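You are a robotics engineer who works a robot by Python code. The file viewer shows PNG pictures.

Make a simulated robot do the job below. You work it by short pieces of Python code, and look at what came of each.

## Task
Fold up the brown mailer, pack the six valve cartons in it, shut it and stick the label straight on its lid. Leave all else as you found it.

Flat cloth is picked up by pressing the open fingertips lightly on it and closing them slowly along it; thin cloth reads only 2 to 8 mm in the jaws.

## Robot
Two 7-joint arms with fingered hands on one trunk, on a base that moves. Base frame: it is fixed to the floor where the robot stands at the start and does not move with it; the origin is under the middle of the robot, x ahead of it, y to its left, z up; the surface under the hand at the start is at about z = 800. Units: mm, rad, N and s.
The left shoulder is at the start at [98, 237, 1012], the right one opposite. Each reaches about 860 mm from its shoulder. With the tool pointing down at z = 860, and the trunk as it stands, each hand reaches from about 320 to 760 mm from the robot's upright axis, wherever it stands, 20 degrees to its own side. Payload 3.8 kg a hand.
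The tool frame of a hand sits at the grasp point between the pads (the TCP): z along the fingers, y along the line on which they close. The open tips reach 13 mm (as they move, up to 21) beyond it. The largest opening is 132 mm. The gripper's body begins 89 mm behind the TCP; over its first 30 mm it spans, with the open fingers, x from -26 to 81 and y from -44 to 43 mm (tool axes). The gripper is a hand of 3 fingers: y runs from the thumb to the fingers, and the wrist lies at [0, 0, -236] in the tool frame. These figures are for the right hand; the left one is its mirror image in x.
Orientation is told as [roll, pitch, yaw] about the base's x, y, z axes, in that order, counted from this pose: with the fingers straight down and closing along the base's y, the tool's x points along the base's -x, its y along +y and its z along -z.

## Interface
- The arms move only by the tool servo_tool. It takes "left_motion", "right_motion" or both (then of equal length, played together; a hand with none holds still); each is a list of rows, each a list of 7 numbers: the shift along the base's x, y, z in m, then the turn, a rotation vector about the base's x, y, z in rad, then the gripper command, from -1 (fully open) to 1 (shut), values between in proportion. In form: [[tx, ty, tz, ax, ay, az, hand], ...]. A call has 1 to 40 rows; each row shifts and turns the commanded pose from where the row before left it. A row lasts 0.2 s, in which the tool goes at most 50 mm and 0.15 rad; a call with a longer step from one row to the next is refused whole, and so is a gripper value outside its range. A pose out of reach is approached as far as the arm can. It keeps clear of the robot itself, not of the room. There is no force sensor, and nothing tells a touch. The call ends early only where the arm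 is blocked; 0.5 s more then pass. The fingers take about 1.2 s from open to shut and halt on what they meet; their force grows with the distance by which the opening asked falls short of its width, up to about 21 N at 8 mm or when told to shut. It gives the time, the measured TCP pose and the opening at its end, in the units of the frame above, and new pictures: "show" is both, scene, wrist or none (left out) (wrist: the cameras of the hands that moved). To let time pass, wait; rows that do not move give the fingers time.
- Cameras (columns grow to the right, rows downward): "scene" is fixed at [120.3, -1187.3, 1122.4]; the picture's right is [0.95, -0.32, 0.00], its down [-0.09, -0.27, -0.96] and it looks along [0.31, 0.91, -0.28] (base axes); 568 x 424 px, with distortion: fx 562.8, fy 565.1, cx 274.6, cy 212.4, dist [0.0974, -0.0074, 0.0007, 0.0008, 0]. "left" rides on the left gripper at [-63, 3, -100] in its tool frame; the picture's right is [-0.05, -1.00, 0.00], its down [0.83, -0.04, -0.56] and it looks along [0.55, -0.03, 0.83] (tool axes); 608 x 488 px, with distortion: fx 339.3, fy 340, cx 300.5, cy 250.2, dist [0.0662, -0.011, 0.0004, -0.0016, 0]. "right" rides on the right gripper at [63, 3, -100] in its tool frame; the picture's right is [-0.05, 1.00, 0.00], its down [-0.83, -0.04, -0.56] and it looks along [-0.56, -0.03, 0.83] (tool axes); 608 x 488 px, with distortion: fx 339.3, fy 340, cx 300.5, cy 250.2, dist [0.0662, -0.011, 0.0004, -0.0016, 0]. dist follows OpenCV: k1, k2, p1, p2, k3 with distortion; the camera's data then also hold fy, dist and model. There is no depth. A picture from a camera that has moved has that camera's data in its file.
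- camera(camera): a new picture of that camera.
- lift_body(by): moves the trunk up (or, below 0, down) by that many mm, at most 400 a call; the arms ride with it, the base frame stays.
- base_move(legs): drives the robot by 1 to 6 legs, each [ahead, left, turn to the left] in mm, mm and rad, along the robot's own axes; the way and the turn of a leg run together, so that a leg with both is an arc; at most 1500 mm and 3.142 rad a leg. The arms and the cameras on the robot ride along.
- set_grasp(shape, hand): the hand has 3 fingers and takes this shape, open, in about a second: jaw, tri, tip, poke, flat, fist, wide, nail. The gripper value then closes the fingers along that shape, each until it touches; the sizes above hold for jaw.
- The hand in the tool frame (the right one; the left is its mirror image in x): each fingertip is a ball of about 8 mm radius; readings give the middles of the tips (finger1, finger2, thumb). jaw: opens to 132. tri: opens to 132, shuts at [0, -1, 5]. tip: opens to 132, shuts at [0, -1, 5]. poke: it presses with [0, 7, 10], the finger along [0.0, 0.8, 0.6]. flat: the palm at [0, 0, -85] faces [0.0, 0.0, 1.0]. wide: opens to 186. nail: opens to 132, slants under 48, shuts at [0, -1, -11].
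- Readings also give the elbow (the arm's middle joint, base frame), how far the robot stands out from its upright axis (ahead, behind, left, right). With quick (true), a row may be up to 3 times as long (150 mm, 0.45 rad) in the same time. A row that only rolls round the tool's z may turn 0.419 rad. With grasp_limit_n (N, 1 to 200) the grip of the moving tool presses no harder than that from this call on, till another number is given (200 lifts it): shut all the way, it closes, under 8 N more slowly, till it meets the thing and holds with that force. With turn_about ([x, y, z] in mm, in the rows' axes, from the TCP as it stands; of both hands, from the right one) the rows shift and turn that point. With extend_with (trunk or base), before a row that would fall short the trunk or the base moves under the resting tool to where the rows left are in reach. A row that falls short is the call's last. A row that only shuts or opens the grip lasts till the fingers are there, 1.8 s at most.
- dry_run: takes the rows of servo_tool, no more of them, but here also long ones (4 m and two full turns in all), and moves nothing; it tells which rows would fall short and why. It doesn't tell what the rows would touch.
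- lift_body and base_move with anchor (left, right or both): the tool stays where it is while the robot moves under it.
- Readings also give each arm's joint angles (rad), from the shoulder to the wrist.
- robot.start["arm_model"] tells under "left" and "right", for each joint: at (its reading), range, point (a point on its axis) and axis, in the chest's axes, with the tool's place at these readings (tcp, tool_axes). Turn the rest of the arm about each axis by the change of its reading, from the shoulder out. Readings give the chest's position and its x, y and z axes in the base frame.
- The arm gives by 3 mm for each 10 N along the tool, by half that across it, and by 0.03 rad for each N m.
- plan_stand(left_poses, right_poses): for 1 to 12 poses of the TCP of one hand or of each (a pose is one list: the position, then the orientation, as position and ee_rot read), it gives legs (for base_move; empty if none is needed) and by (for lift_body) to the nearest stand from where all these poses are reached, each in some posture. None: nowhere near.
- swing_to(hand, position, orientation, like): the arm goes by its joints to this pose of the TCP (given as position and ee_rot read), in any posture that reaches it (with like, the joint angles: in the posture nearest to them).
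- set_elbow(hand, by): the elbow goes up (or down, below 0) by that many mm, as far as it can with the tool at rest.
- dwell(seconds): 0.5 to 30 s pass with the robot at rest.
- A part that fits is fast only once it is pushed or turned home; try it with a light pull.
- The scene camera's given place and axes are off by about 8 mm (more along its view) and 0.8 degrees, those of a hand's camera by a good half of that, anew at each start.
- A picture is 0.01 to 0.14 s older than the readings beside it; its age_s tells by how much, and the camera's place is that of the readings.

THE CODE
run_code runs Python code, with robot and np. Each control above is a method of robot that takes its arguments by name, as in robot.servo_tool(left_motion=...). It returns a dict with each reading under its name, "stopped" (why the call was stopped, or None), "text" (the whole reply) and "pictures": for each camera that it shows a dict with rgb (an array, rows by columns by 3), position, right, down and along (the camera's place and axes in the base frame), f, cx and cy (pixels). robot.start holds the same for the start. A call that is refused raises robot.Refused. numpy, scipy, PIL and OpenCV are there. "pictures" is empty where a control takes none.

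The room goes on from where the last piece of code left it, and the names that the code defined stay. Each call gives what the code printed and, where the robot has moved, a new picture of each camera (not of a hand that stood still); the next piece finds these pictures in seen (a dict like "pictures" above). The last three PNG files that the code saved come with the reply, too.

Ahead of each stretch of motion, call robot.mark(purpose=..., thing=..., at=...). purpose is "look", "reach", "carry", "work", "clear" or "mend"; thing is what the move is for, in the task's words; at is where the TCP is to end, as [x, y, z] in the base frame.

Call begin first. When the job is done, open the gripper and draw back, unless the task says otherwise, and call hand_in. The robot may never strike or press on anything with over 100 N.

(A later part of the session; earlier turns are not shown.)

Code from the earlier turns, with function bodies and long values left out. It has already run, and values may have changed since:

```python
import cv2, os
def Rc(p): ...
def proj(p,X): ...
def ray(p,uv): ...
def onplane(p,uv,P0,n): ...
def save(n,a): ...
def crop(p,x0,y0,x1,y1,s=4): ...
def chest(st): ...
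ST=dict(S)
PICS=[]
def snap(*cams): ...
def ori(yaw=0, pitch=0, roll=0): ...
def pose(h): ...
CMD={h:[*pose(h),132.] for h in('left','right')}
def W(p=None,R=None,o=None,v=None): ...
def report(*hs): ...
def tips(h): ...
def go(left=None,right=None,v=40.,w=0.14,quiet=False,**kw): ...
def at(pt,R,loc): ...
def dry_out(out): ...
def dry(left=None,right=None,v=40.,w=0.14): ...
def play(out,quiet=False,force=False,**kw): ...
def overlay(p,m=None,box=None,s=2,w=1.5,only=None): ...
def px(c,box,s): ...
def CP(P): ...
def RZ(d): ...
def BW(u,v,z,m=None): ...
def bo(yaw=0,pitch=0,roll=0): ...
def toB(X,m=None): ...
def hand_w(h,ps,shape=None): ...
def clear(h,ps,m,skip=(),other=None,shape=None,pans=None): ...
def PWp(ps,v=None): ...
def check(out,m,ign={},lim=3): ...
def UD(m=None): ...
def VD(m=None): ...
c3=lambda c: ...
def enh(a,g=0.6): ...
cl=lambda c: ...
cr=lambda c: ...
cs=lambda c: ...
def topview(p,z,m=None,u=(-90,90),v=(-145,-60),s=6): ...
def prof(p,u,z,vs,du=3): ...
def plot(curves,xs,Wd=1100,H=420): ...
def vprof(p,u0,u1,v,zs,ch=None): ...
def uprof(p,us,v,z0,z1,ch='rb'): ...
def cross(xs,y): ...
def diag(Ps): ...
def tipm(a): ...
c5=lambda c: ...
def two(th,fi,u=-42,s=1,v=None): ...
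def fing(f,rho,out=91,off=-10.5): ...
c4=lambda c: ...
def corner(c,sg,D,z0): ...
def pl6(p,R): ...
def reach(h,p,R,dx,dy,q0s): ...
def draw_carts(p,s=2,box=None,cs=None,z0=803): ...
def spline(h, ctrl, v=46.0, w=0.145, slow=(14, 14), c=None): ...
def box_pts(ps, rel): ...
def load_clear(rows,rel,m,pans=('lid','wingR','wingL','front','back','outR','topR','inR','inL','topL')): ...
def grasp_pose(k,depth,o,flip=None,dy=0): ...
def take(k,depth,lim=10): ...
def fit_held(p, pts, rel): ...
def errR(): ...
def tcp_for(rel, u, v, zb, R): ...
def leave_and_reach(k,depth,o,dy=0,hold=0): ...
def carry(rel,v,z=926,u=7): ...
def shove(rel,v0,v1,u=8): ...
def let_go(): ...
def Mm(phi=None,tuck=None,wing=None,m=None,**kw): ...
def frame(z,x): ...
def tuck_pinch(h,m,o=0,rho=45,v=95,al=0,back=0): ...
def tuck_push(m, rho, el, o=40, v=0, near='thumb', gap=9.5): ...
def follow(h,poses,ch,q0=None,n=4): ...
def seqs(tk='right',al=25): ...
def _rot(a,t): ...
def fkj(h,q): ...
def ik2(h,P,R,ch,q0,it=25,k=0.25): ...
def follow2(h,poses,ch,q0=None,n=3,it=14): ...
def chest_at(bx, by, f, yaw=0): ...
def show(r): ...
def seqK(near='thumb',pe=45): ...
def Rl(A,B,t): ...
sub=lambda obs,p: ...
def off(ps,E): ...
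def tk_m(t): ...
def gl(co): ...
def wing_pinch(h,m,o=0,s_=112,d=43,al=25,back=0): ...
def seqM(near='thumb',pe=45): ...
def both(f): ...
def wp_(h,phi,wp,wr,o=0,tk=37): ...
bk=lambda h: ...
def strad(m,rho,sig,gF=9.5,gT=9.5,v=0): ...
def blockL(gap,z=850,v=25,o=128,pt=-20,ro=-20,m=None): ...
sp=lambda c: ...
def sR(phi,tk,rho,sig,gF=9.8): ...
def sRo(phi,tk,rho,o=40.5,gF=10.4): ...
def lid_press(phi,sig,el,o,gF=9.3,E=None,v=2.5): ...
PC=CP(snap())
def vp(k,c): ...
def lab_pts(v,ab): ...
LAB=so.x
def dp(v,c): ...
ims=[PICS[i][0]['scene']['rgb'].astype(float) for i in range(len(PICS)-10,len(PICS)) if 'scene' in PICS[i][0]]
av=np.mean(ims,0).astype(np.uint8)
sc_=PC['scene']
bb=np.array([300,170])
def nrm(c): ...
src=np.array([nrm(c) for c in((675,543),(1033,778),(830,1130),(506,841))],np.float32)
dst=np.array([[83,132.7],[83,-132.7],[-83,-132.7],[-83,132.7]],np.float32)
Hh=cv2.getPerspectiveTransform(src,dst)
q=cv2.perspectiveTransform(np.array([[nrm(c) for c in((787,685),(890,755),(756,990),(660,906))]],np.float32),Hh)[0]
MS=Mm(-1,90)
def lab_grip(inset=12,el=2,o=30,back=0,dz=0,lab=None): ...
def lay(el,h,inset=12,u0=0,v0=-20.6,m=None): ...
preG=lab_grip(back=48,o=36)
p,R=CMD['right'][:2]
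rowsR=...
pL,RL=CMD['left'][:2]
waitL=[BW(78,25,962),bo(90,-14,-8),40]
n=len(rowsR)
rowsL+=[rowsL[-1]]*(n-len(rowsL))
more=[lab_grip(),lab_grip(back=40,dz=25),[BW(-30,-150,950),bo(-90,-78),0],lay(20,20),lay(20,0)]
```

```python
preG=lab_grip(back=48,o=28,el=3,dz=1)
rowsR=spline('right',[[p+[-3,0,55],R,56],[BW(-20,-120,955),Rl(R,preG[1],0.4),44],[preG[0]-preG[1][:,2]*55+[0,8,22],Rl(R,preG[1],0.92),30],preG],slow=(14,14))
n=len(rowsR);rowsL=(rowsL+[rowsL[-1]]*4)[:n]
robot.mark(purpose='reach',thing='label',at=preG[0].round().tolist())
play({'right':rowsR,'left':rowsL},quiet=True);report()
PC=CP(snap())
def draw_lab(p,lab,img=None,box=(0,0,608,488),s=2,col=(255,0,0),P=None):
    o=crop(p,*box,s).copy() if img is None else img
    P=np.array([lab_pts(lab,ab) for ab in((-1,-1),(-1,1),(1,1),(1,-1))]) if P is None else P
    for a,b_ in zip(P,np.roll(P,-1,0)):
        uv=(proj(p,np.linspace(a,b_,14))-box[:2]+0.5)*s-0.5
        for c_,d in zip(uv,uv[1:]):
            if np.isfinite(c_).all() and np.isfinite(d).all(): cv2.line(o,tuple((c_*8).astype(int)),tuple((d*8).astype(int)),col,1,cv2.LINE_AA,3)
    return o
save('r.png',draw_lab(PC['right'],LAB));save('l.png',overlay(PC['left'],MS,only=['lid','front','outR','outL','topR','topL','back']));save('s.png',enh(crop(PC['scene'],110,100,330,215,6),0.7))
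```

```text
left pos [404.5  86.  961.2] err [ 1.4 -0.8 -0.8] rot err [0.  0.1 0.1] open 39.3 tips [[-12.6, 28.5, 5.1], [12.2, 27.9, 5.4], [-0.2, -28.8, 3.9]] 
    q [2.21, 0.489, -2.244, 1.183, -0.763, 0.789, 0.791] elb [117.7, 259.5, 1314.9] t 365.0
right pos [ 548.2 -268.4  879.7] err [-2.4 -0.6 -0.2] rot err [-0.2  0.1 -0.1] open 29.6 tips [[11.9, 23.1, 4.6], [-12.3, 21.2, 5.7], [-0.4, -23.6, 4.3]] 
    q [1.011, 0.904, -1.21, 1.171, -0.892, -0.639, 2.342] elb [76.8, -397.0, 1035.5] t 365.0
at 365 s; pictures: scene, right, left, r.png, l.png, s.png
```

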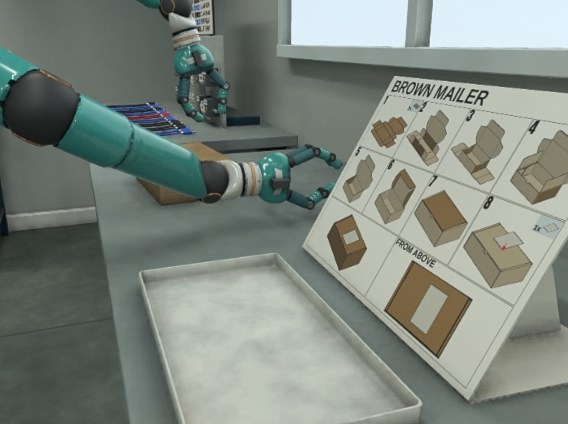

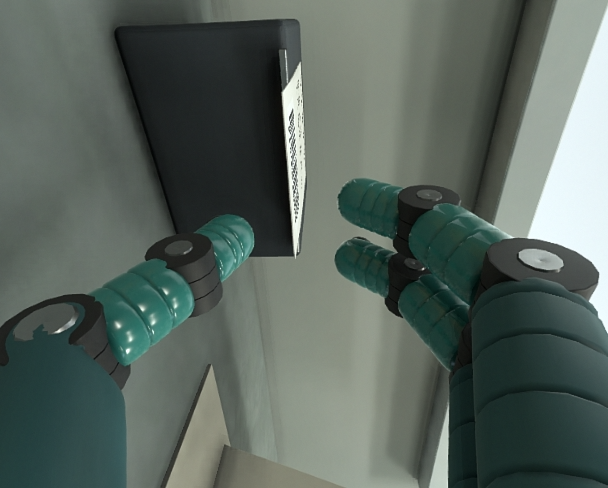

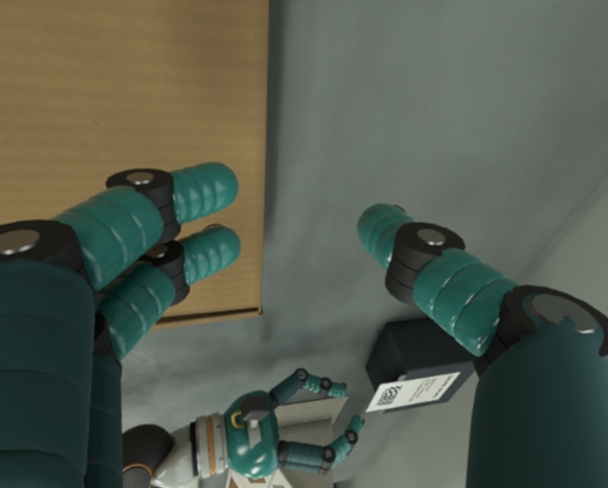

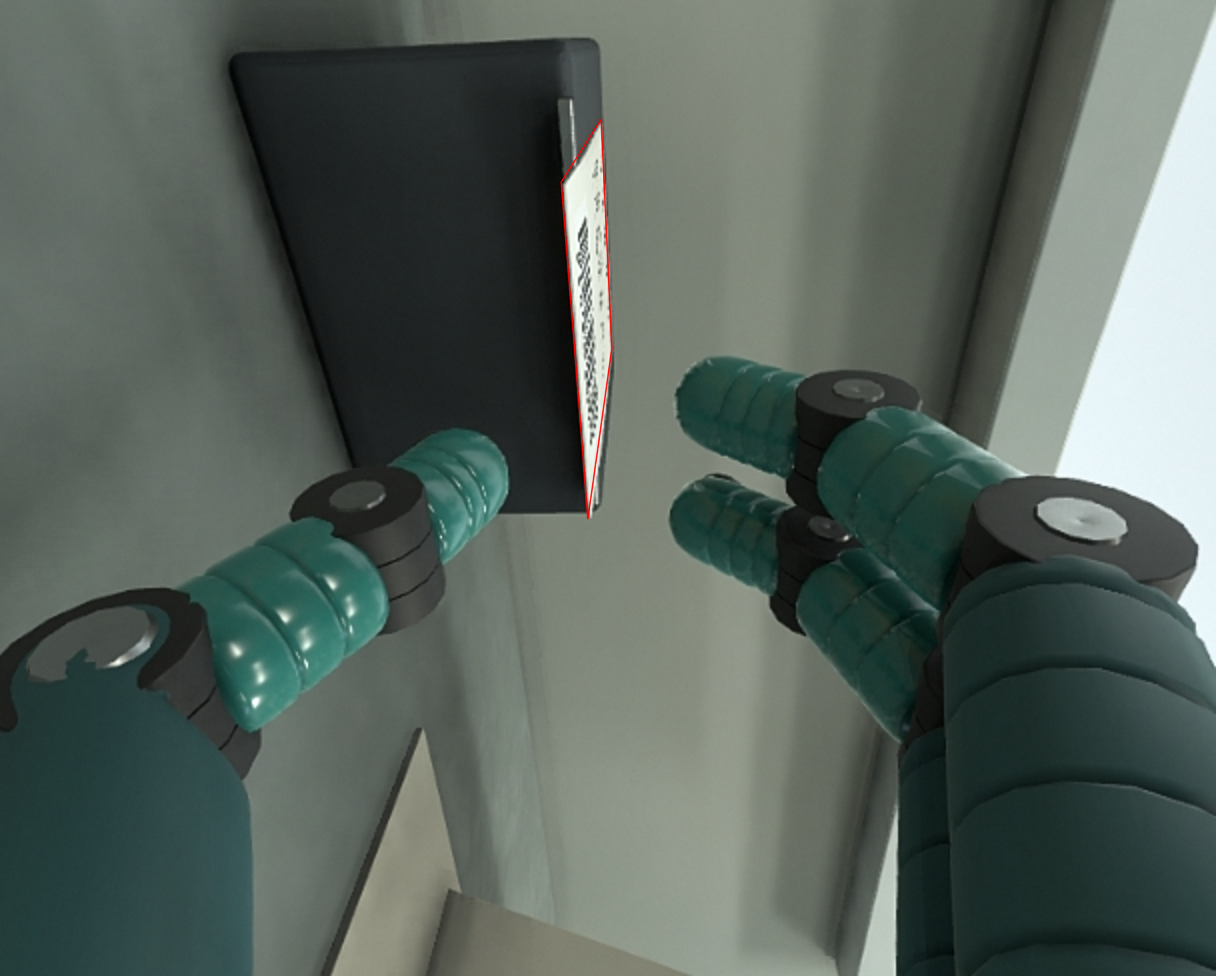

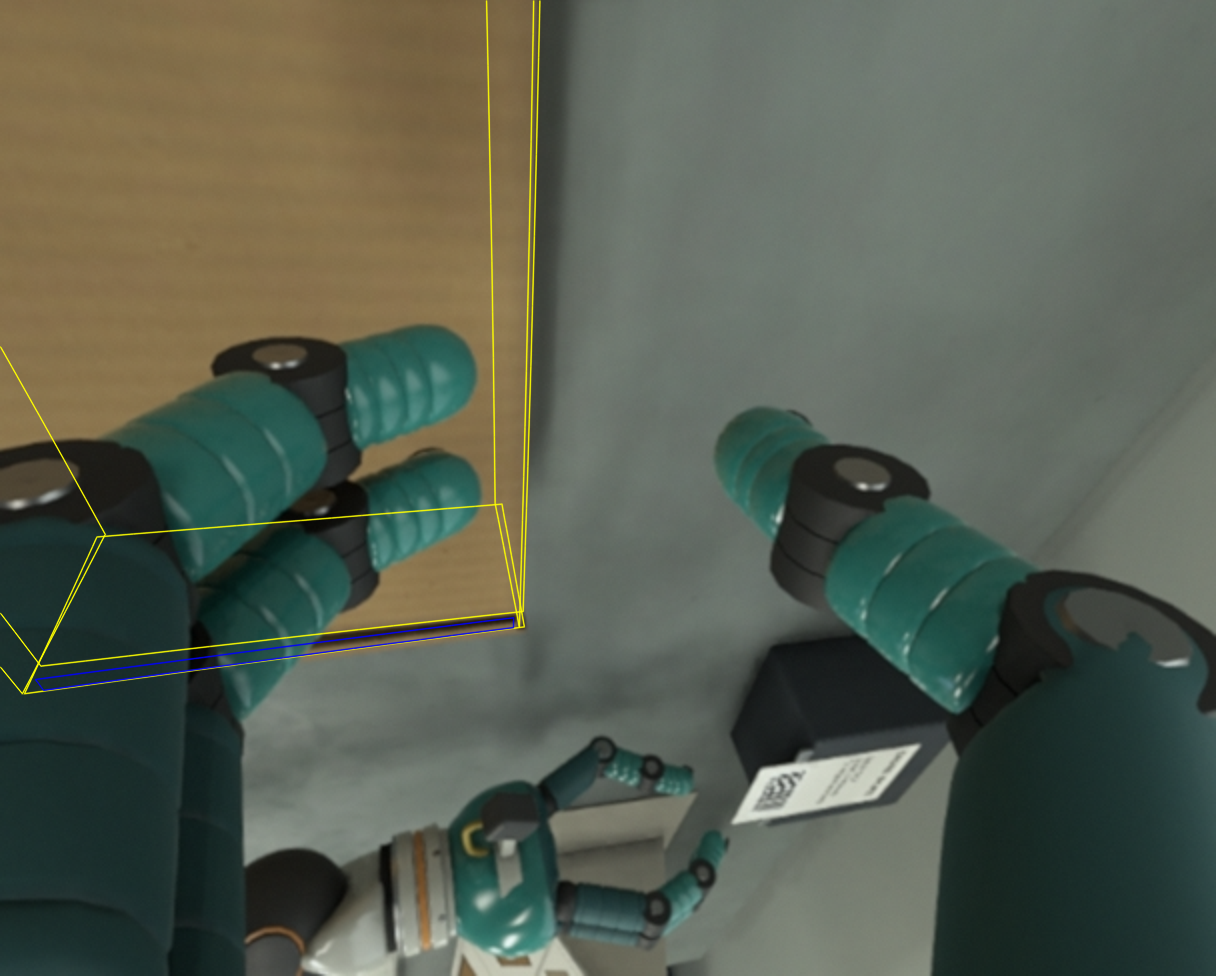

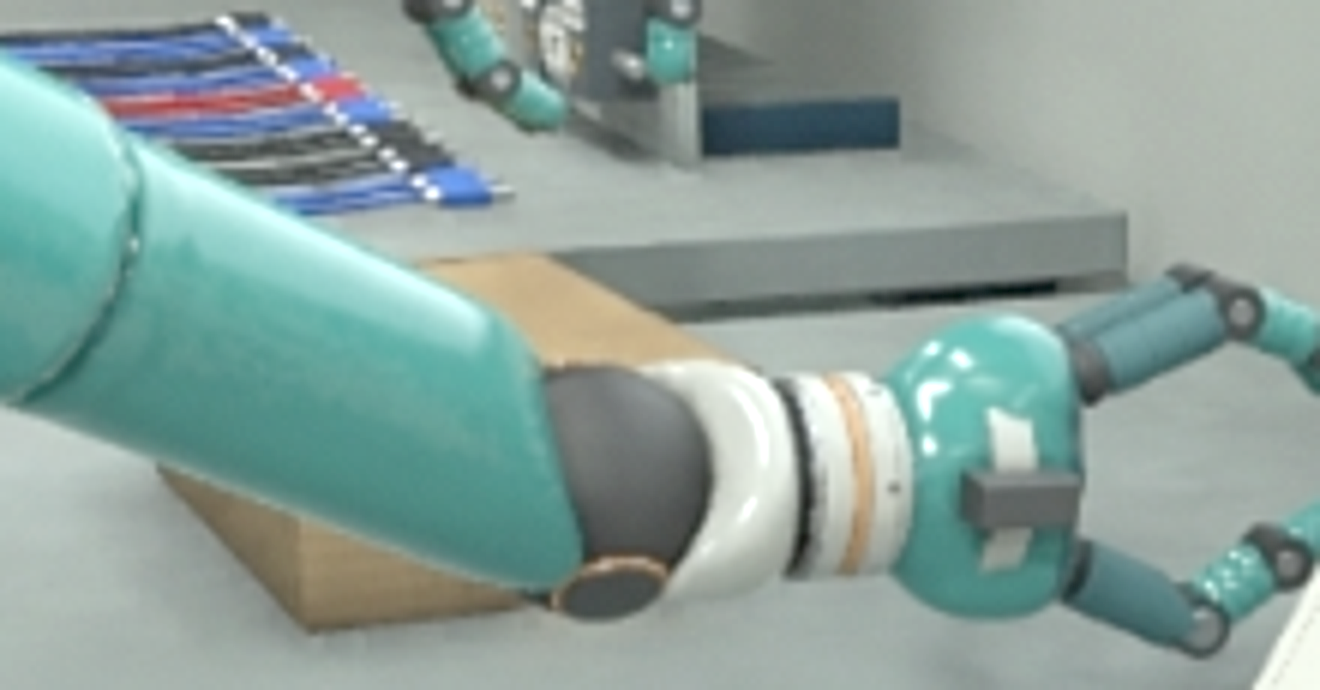

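```python
EG=np.array([-2.4,-0.6,-0.2])
g=off(lab_grip(inset=12.5,el=2,o=18),EG)
assert dry(right=[PWp(g)])
robot.mark(purpose='reach',thing='label',at=g[0].round().tolist())
go(right=[W(g[0]-g[1][:,2]*16,g[1],24,20),W(g[0],g[1],18,10)],quiet=True)
s1=CP(snap('right'))['right'];print(pose('right')[0]-g[0]-EG)
assert np.abs(pose('right')[0]-g[0]-EG).max()<3.5
go(right=[W(o=0)],quiet=True,grasp_limit_n=10);report('right')
PC=CP(snap('right','left'));save('r.png',np.hstack([draw_lab(s1,LAB,box=(200,20,400,400),s=3),draw_lab(PC['right'],LAB,box=(200,20,400,400),s=3)]));save('l.png',draw_lab(PC['left'],LAB,box=(300,320,500,470),s=5))
```

```text
every row is in reach
[ 2.04371135 -0.22542566  0.71207455]
right pos [ 600.8 -265.8  877.3] err [-0.6 -1.5  0.8] rot err [ 0.2  0.5 -0.1] open 0.0 tips [[11.8, 6.1, 5.0], [-11.4, 5.4, 4.6], [0.1, -6.9, 3.1]] 
    q [1.103, 0.717, -1.197, 0.773, -1.15, -0.501, 2.62] elb [108.8, -338.3, 1029.4] t 367.7
at 368 s; pictures: scene, right, r.png, l.png
```

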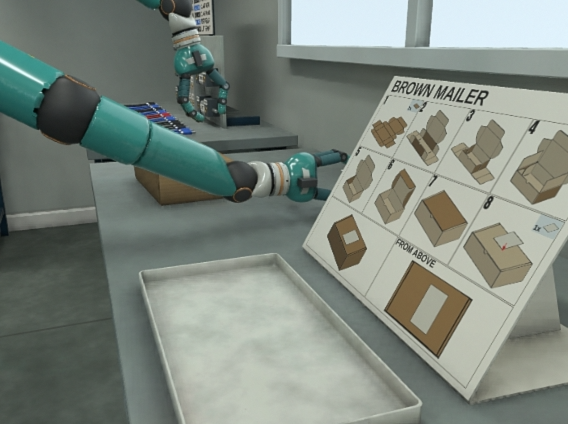

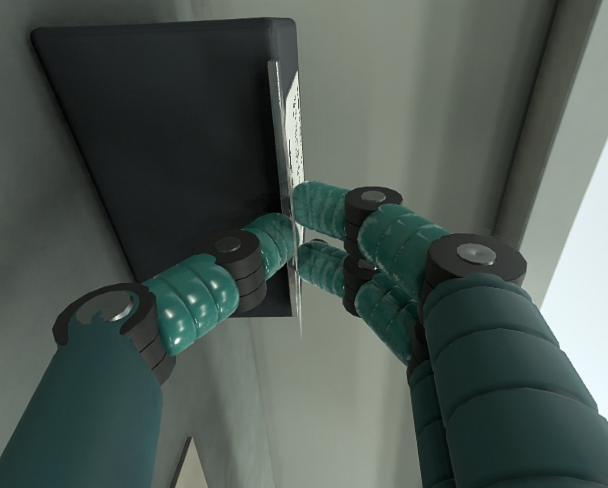

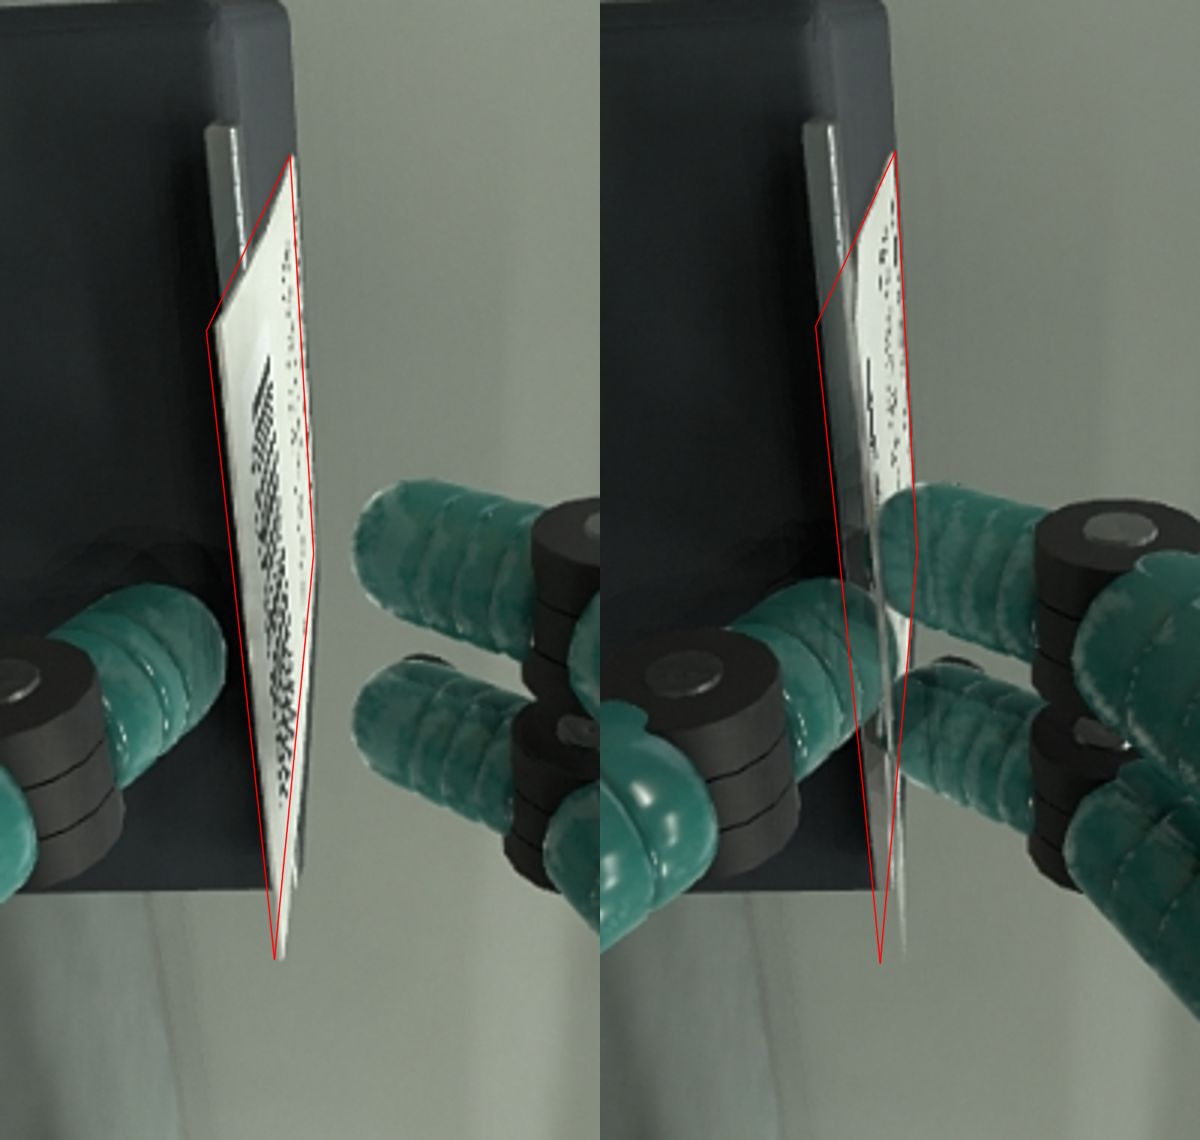

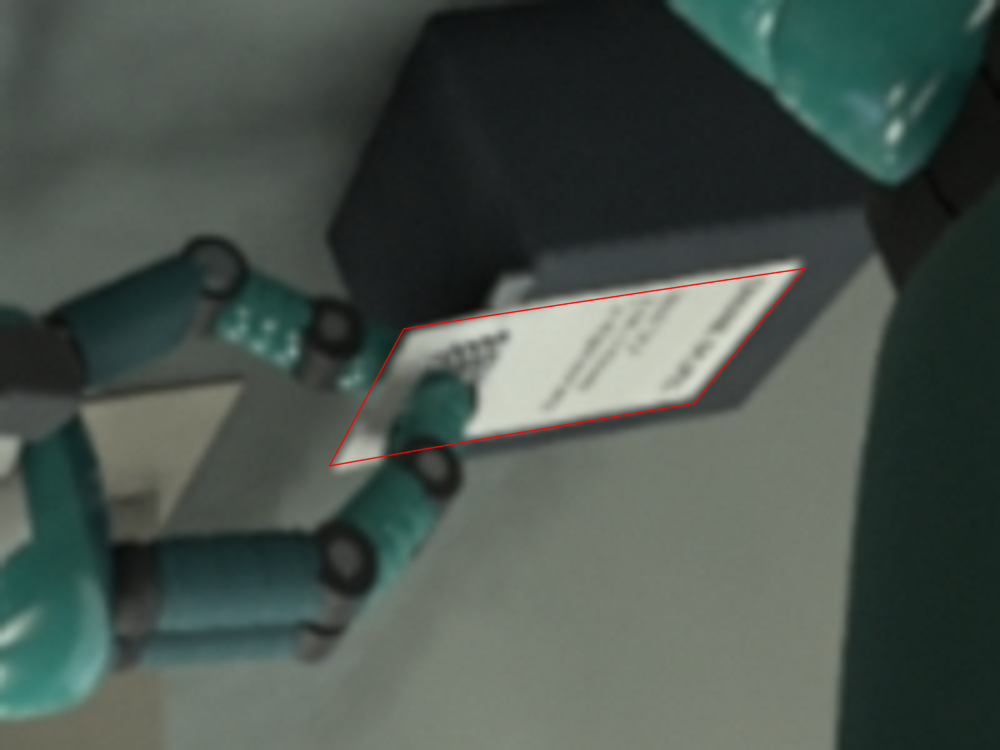

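```python
X0=CMD['right'][0]+CMD['right'][1]@[0,0,4.5];ux=RZ(LAB[3])[:,0]
def peel(dx,dz,el): R=RZ(LAB[3])@ori(-90,-(90-el));return W(at(X0+ux*dx+[0,0,dz],R,[0,0,4.5]),R,0,8)
wps=[peel(0.5,5,7),peel(1.5,12,12),peel(3,21,16),peel(4,30,19)]
assert dry(right=wps)
robot.mark(purpose='work',thing='label',at=wps[-1][0].round().tolist())
go(right=wps,quiet=True);report('right')
PC=CP(snap('right','left'));save('r.png',draw_lab(PC['right'],LAB,box=(120,0,420,400),s=3));save('l.png',draw_lab(PC['left'],LAB,box=(300,320,500,470),s=5))
```

```text
every row is in reach
right pos [ 604.6 -264.4  907.8] err [-1.  -0.4  0. ] rot err [-0.2  0.2 -0.2] open 0.0 tips [[11.8, 6.1, 5.0], [-11.4, 5.4, 4.6], [0.7, -7.2, 3.5]] 
    q [1.353, 0.908, -1.51, 1.014, -0.141, -0.377, 1.948] elb [127.9, -365.1, 1113.3] t 369.4
at 369 s; pictures: scene, right, r.png, l.png
```

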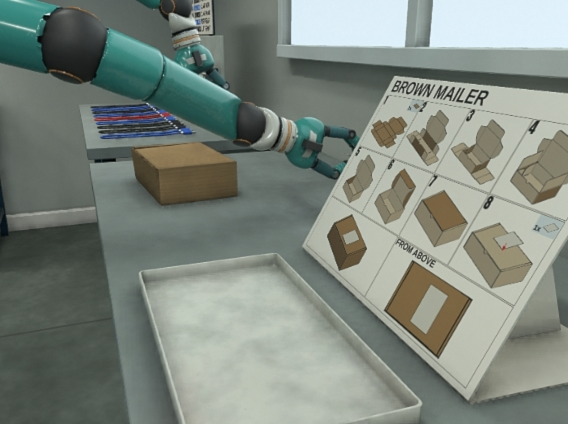

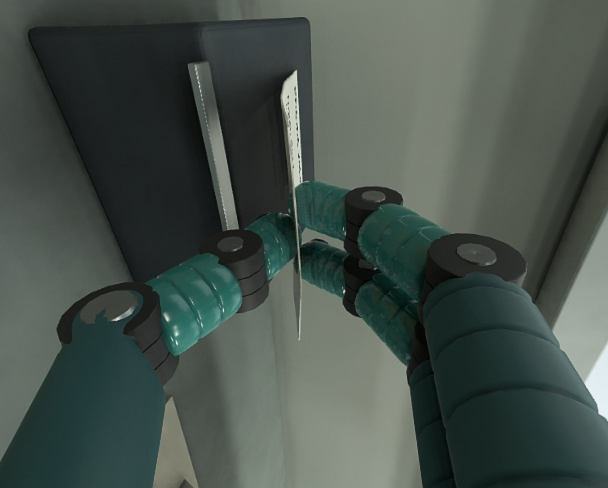

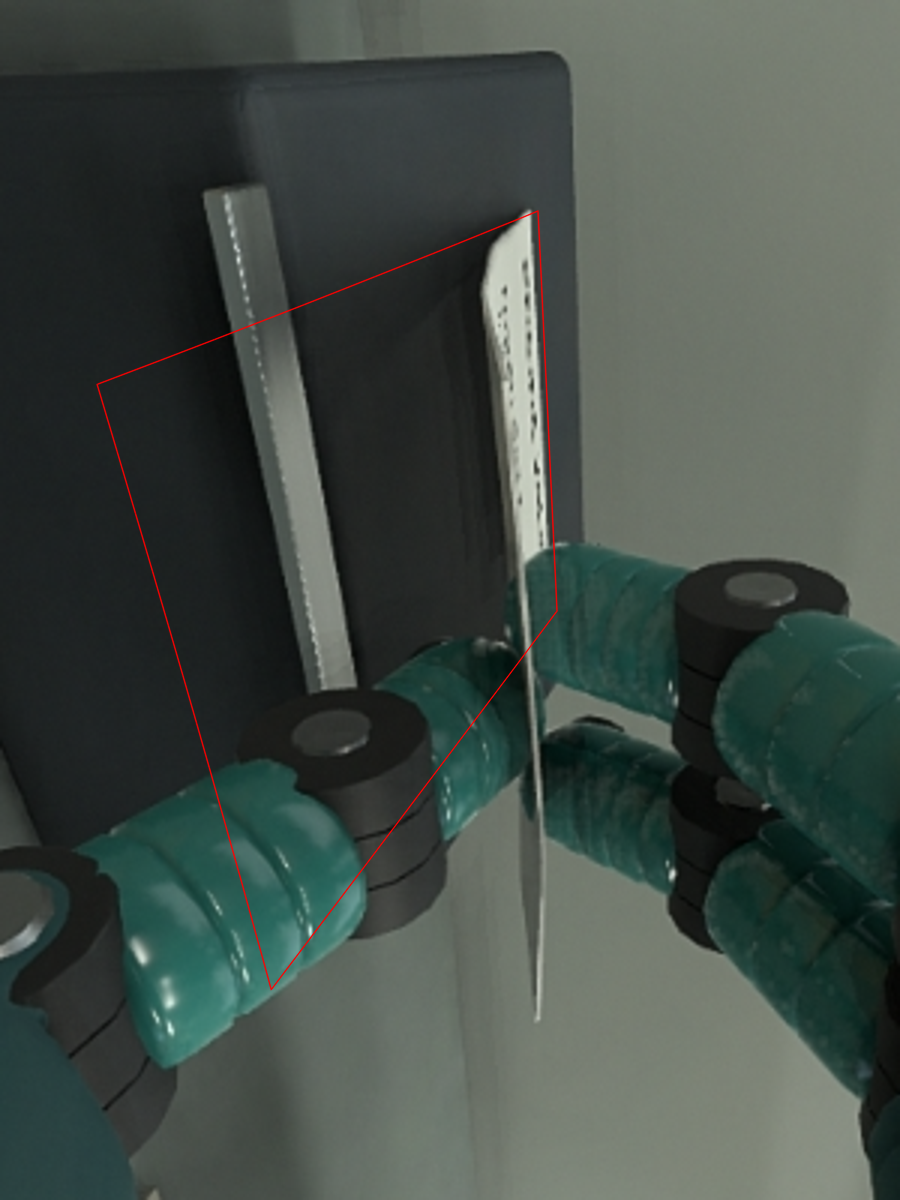

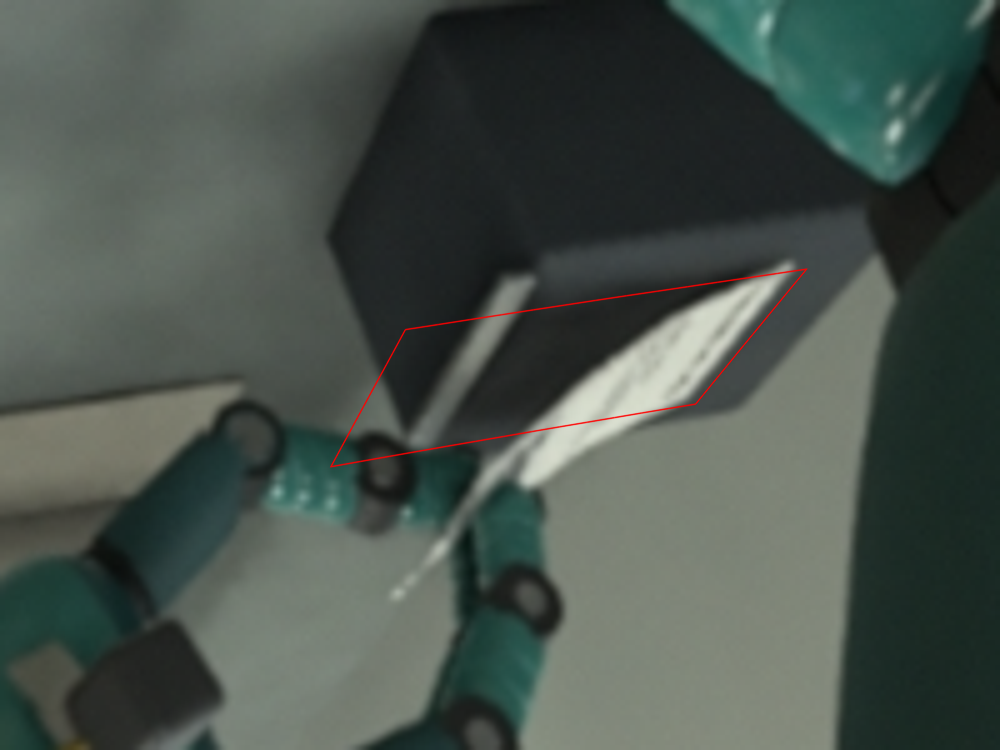

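```python
Rh=bo(-90,-(90-16));hovL=[at(BW(-42,-20.6,992),Rh,[0,0,4.5])-np.array([-2,0,0]),Rh,0]
p,R=CMD['right'][:2]
rows=spline('right',[[p+[-6,0,55],R,0],[[470,-215,1000],Rl(R,Rh,0.5),0],[BW(-42,-90,998),Rh,0],hovL],v=36,slow=(10,8))
print(len(rows),dry_out({'right':rows}));check({'right':rows},MS,lim=10)
print(min(np.linalg.norm(x[0]+x[1]@[s_*38,0,z_]-t_) for x in rows for s_ in(-1,0,1) for z_ in(30,60,100) for t_ in tips('left')))
```

```text
16 every row is in reach
clearance [(42.2, 'right', 15, 'other', 'f1tip/f21'), (47.8, 'right', 14, 'other', 'f1tip/f21'), (59.9, 'right', 13, 'other', 'f1tip/f21')]
16.339158316646824
at 369 s; pictures: scene
```

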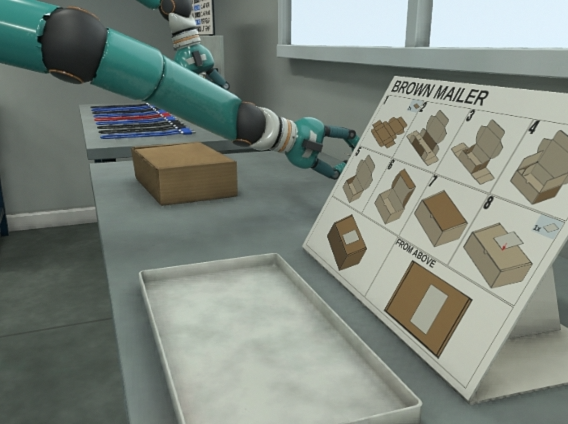

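```python
Rq=Rl(R,Rh,0.6)
rows=spline('right',[[p+[-4,0,45],R,0],[[545,-245,968],Rq,0]],v=30,slow=(10,10))
robot.mark(purpose='carry',thing='label',at=BW(-42,-20.6,940).round().tolist())
play({'right':rows},quiet=True);report('right')
PC=CP(snap());save('r.png',crop(PC['right'],100,0,420,400,3));save('l.png',crop(PC['left'],280,320,480,488,5))
```

```text
right pos [ 543.2 -245.5  968.5] err [-1.8 -0.5  0.5] rot err [ 0.   0.3 -0.2] open 0.0 tips [[11.8, 6.1, 5.0], [-11.4, 5.4, 4.6], [0.7, -7.2, 3.5]] 
    q [1.431, 1.145, -1.559, 1.506, -0.054, -0.63, 1.902] elb [97.1, -419.3, 1164.3] t 370.8
at 371 s; pictures: scene, right, r.png, l.png
```

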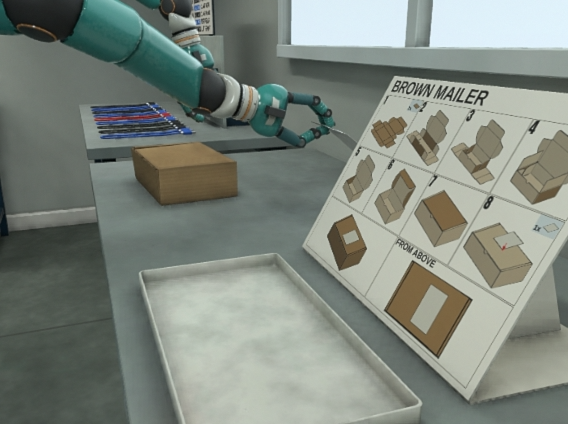

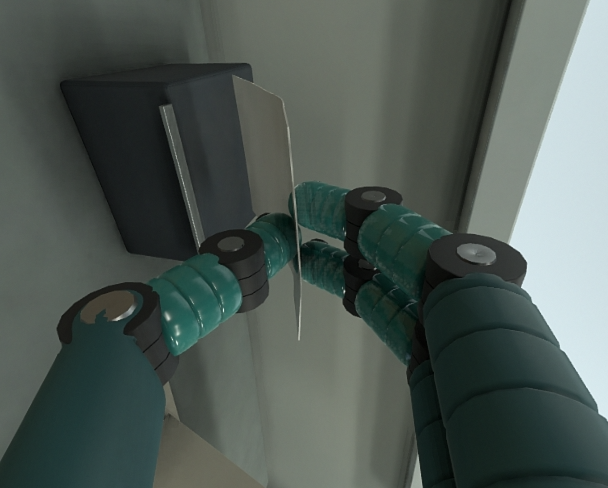

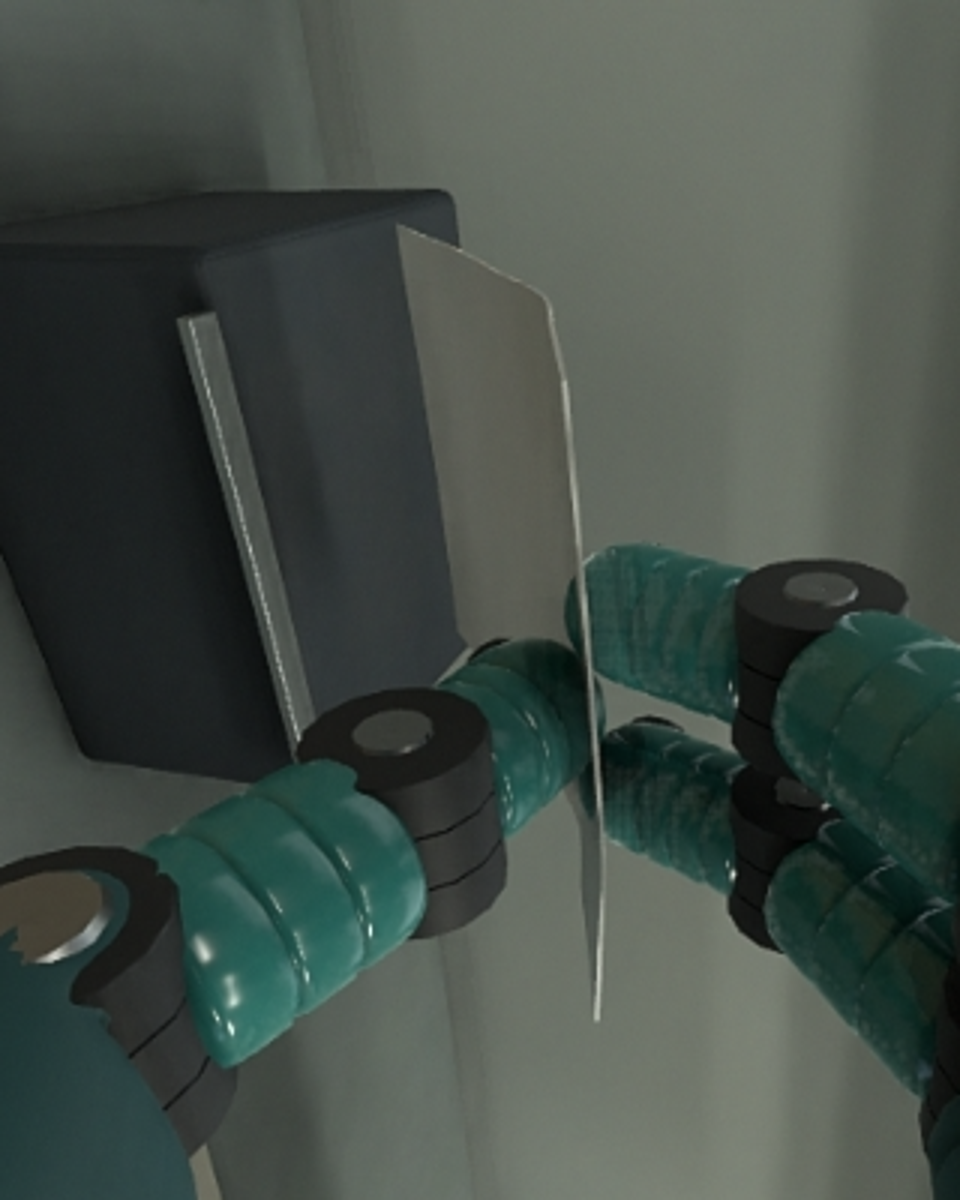

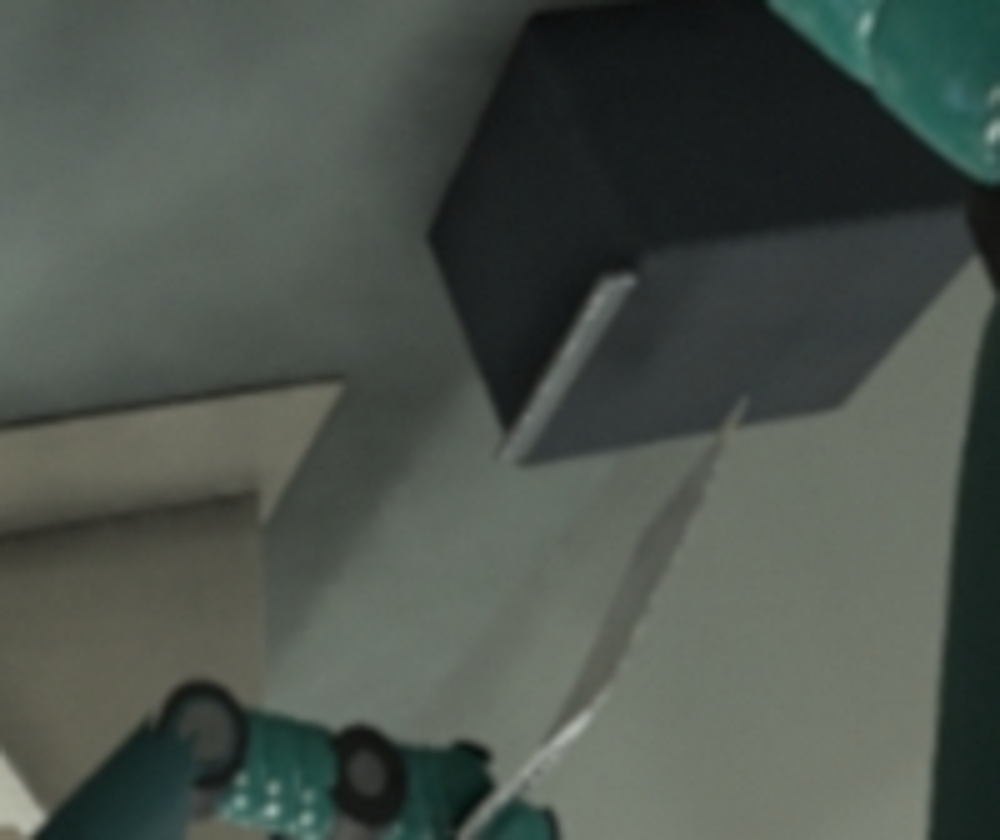

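```python
r_=PC['right'];P_,R=pose('right');bx=np.array([100,0]);q3=lambda c:px(c,bx,3)
def tl(c,x): return (onplane(r_,q3(c),P_+R[:,0]*x,R[:,0]).reshape(3)-P_)@R
for xo in(0,1.2):
    E_=np.array([tl(c,38.25+xo) for c in((565,380),(549,304),(538,290),(500,270),(460,250),(397,225))]);print(xo,E_.round(1),'len',np.linalg.norm(np.diff(E_,axis=0),axis=1).sum().round(1))
    print('near right',tl((598,1021),-38.25+xo).round(1),'far edge pt',tl((457,625),-38.25+xo).round(1))
print(toB(P_+R@E_[-1]).round(1),toB(P_))
```

```text
0 [[ 38.3   3.7 -10.4]
 [ 38.2   1.   22.1]
 [ 38.2  -0.6  30.6]
 [ 38.2  -6.2  45.9]
 [ 38.2 -13.5  64.7]
 [ 38.2 -27.6  96.1]] len 112.2
near right [-38.3   2.2 -11.5] far edge pt [-38.3 -28.6 100.2]
1.2 [[ 39.4   3.9 -15.3]
 [ 39.5   1.4  15.3]
 [ 39.4  -0.1  23.5]
 [ 39.4  -5.4  37.8]
 [ 39.4 -12.3  55.6]
 [ 39.4 -25.7  85.3]] len 106.0
near right [-37.1   2.3 -12.6] far edge pt [-37.  -28.1  97.8]
[ 263.1 -279.6  118.5] [ 188.93908935 -318.14914847  168.5       ]
at 371 s; pictures: none, as the robot has not moved
```

```python
FAR=np.array([-0.4,-28.5,101.3]);ZL=877.3
Rh=bo(-90,-(90-17));EL=np.array([-2.5,0.3,0])
hovL=[at(BW(57,-20.6,ZL+17),Rh,FAR)-EL,Rh,0];print(toB(hovL[0]).round(1))
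p,R=CMD['right'][:2]
rows=spline('right',[[[440,-200,975],Rl(R,Rh,0.5),0],[hovL[0]-VD()*85+[0,0,16]+UD()*5,Rh,0],hovL],v=36,slow=(12,6))
w2=[BW(106,8,968),bo(90,-12,-4),100]
rl=spline('left',[w2],v=6,slow=(4,4));n=len(rows);rl=(rl+[rl[-1]]*n)[:n]
print(n,dry_out({'right':rows,'left':rl}));check({'right':rows,'left':rl},MS,lim=10)
shape=np.array([[0,3.5,-10],[0,0,25],[0,-6,48],[0,-13.5,67],[0,-28.5,101]])
d=[]
for x,y in zip(rows,rl):
    X,r,tag=hand_w('left',y);pts=np.array([x[0]+x[1]@(s_+[a,0,0]) for s_ in shape for a in(-38,-19,0,19,38)]);d.append((np.linalg.norm(X[:,None]-pts,axis=-1)-r[:,None]).min())
print(np.round(d),min((x[0]+x[1]@FAR)[2] for x in rows))
assert min(d)>12
robot.mark(purpose='carry',thing='label',at=hovL[0].round().tolist())
play({'right':rows,'left':rl},quiet=True);report()
PC=CP(snap())
TG=np.array([BW(a*57.5-0.4,-20.6+b*38.25,ZL) for a,b in((-1,-1),(-1,1),(1,1),(1,-1))])
P_,R=pose('right');held=np.array([P_+R@(s_+[38.25-0.4,0,0]) for s_ in shape]+[P_+R@(s_+[-38.25-0.4,0,0]) for s_ in shape[::-1]])
for k in('left','right'):
    o=overlay(PC[k],MS,only=['lid'],w=-1.5);draw_lab(PC[k],None,o,P=TG,col=(0,255,0));draw_lab(PC[k],None,o,P=held);save(k[0]+'.png',o)
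```

```text
[-29.1 -20.7 151.2]
13 every row is in reach
clearance [(34.3, 'right', 12, 'front', 'th1'), (36.3, 'right', 11, 'front', 'th1'), (40.2, 'right', 10, 'front', 'th1')]
[290. 266. 238. 209. 180. 151. 122.  93.  63.  37.  25.  28.  29.] 894.3
left pos [431.6  72.4 968.3] err [-0.9  0.1  0.3] rot err [-0.   0.3 -0. ] open 99.7 tips [[-12.3, 58.3, 6.1], [11.9, 56.8, 6.0], [-0.6, -57.9, 5.4]] 
    q [2.121, 0.335, -2.196, 0.819, -0.724, 1.031, 0.672] elb [126.4, 218.3, 1274.0] t 373.9
right pos [297.9  32.8 950.7] err [-2.5  0.7 -0.5] rot err [-0.   0.4 -0.1] open 0.0 tips [[11.8, 6.1, 5.0], [-11.4, 5.4, 4.6], [0.7, -7.2, 3.5]] 
    q [1.419, 0.581, -1.559, 2.112, -0.059, -1.784, 1.838] elb [155.4, -266.0, 1086.1] t 373.9
at 374 s; pictures: scene, right, left, l.png, r.png
```

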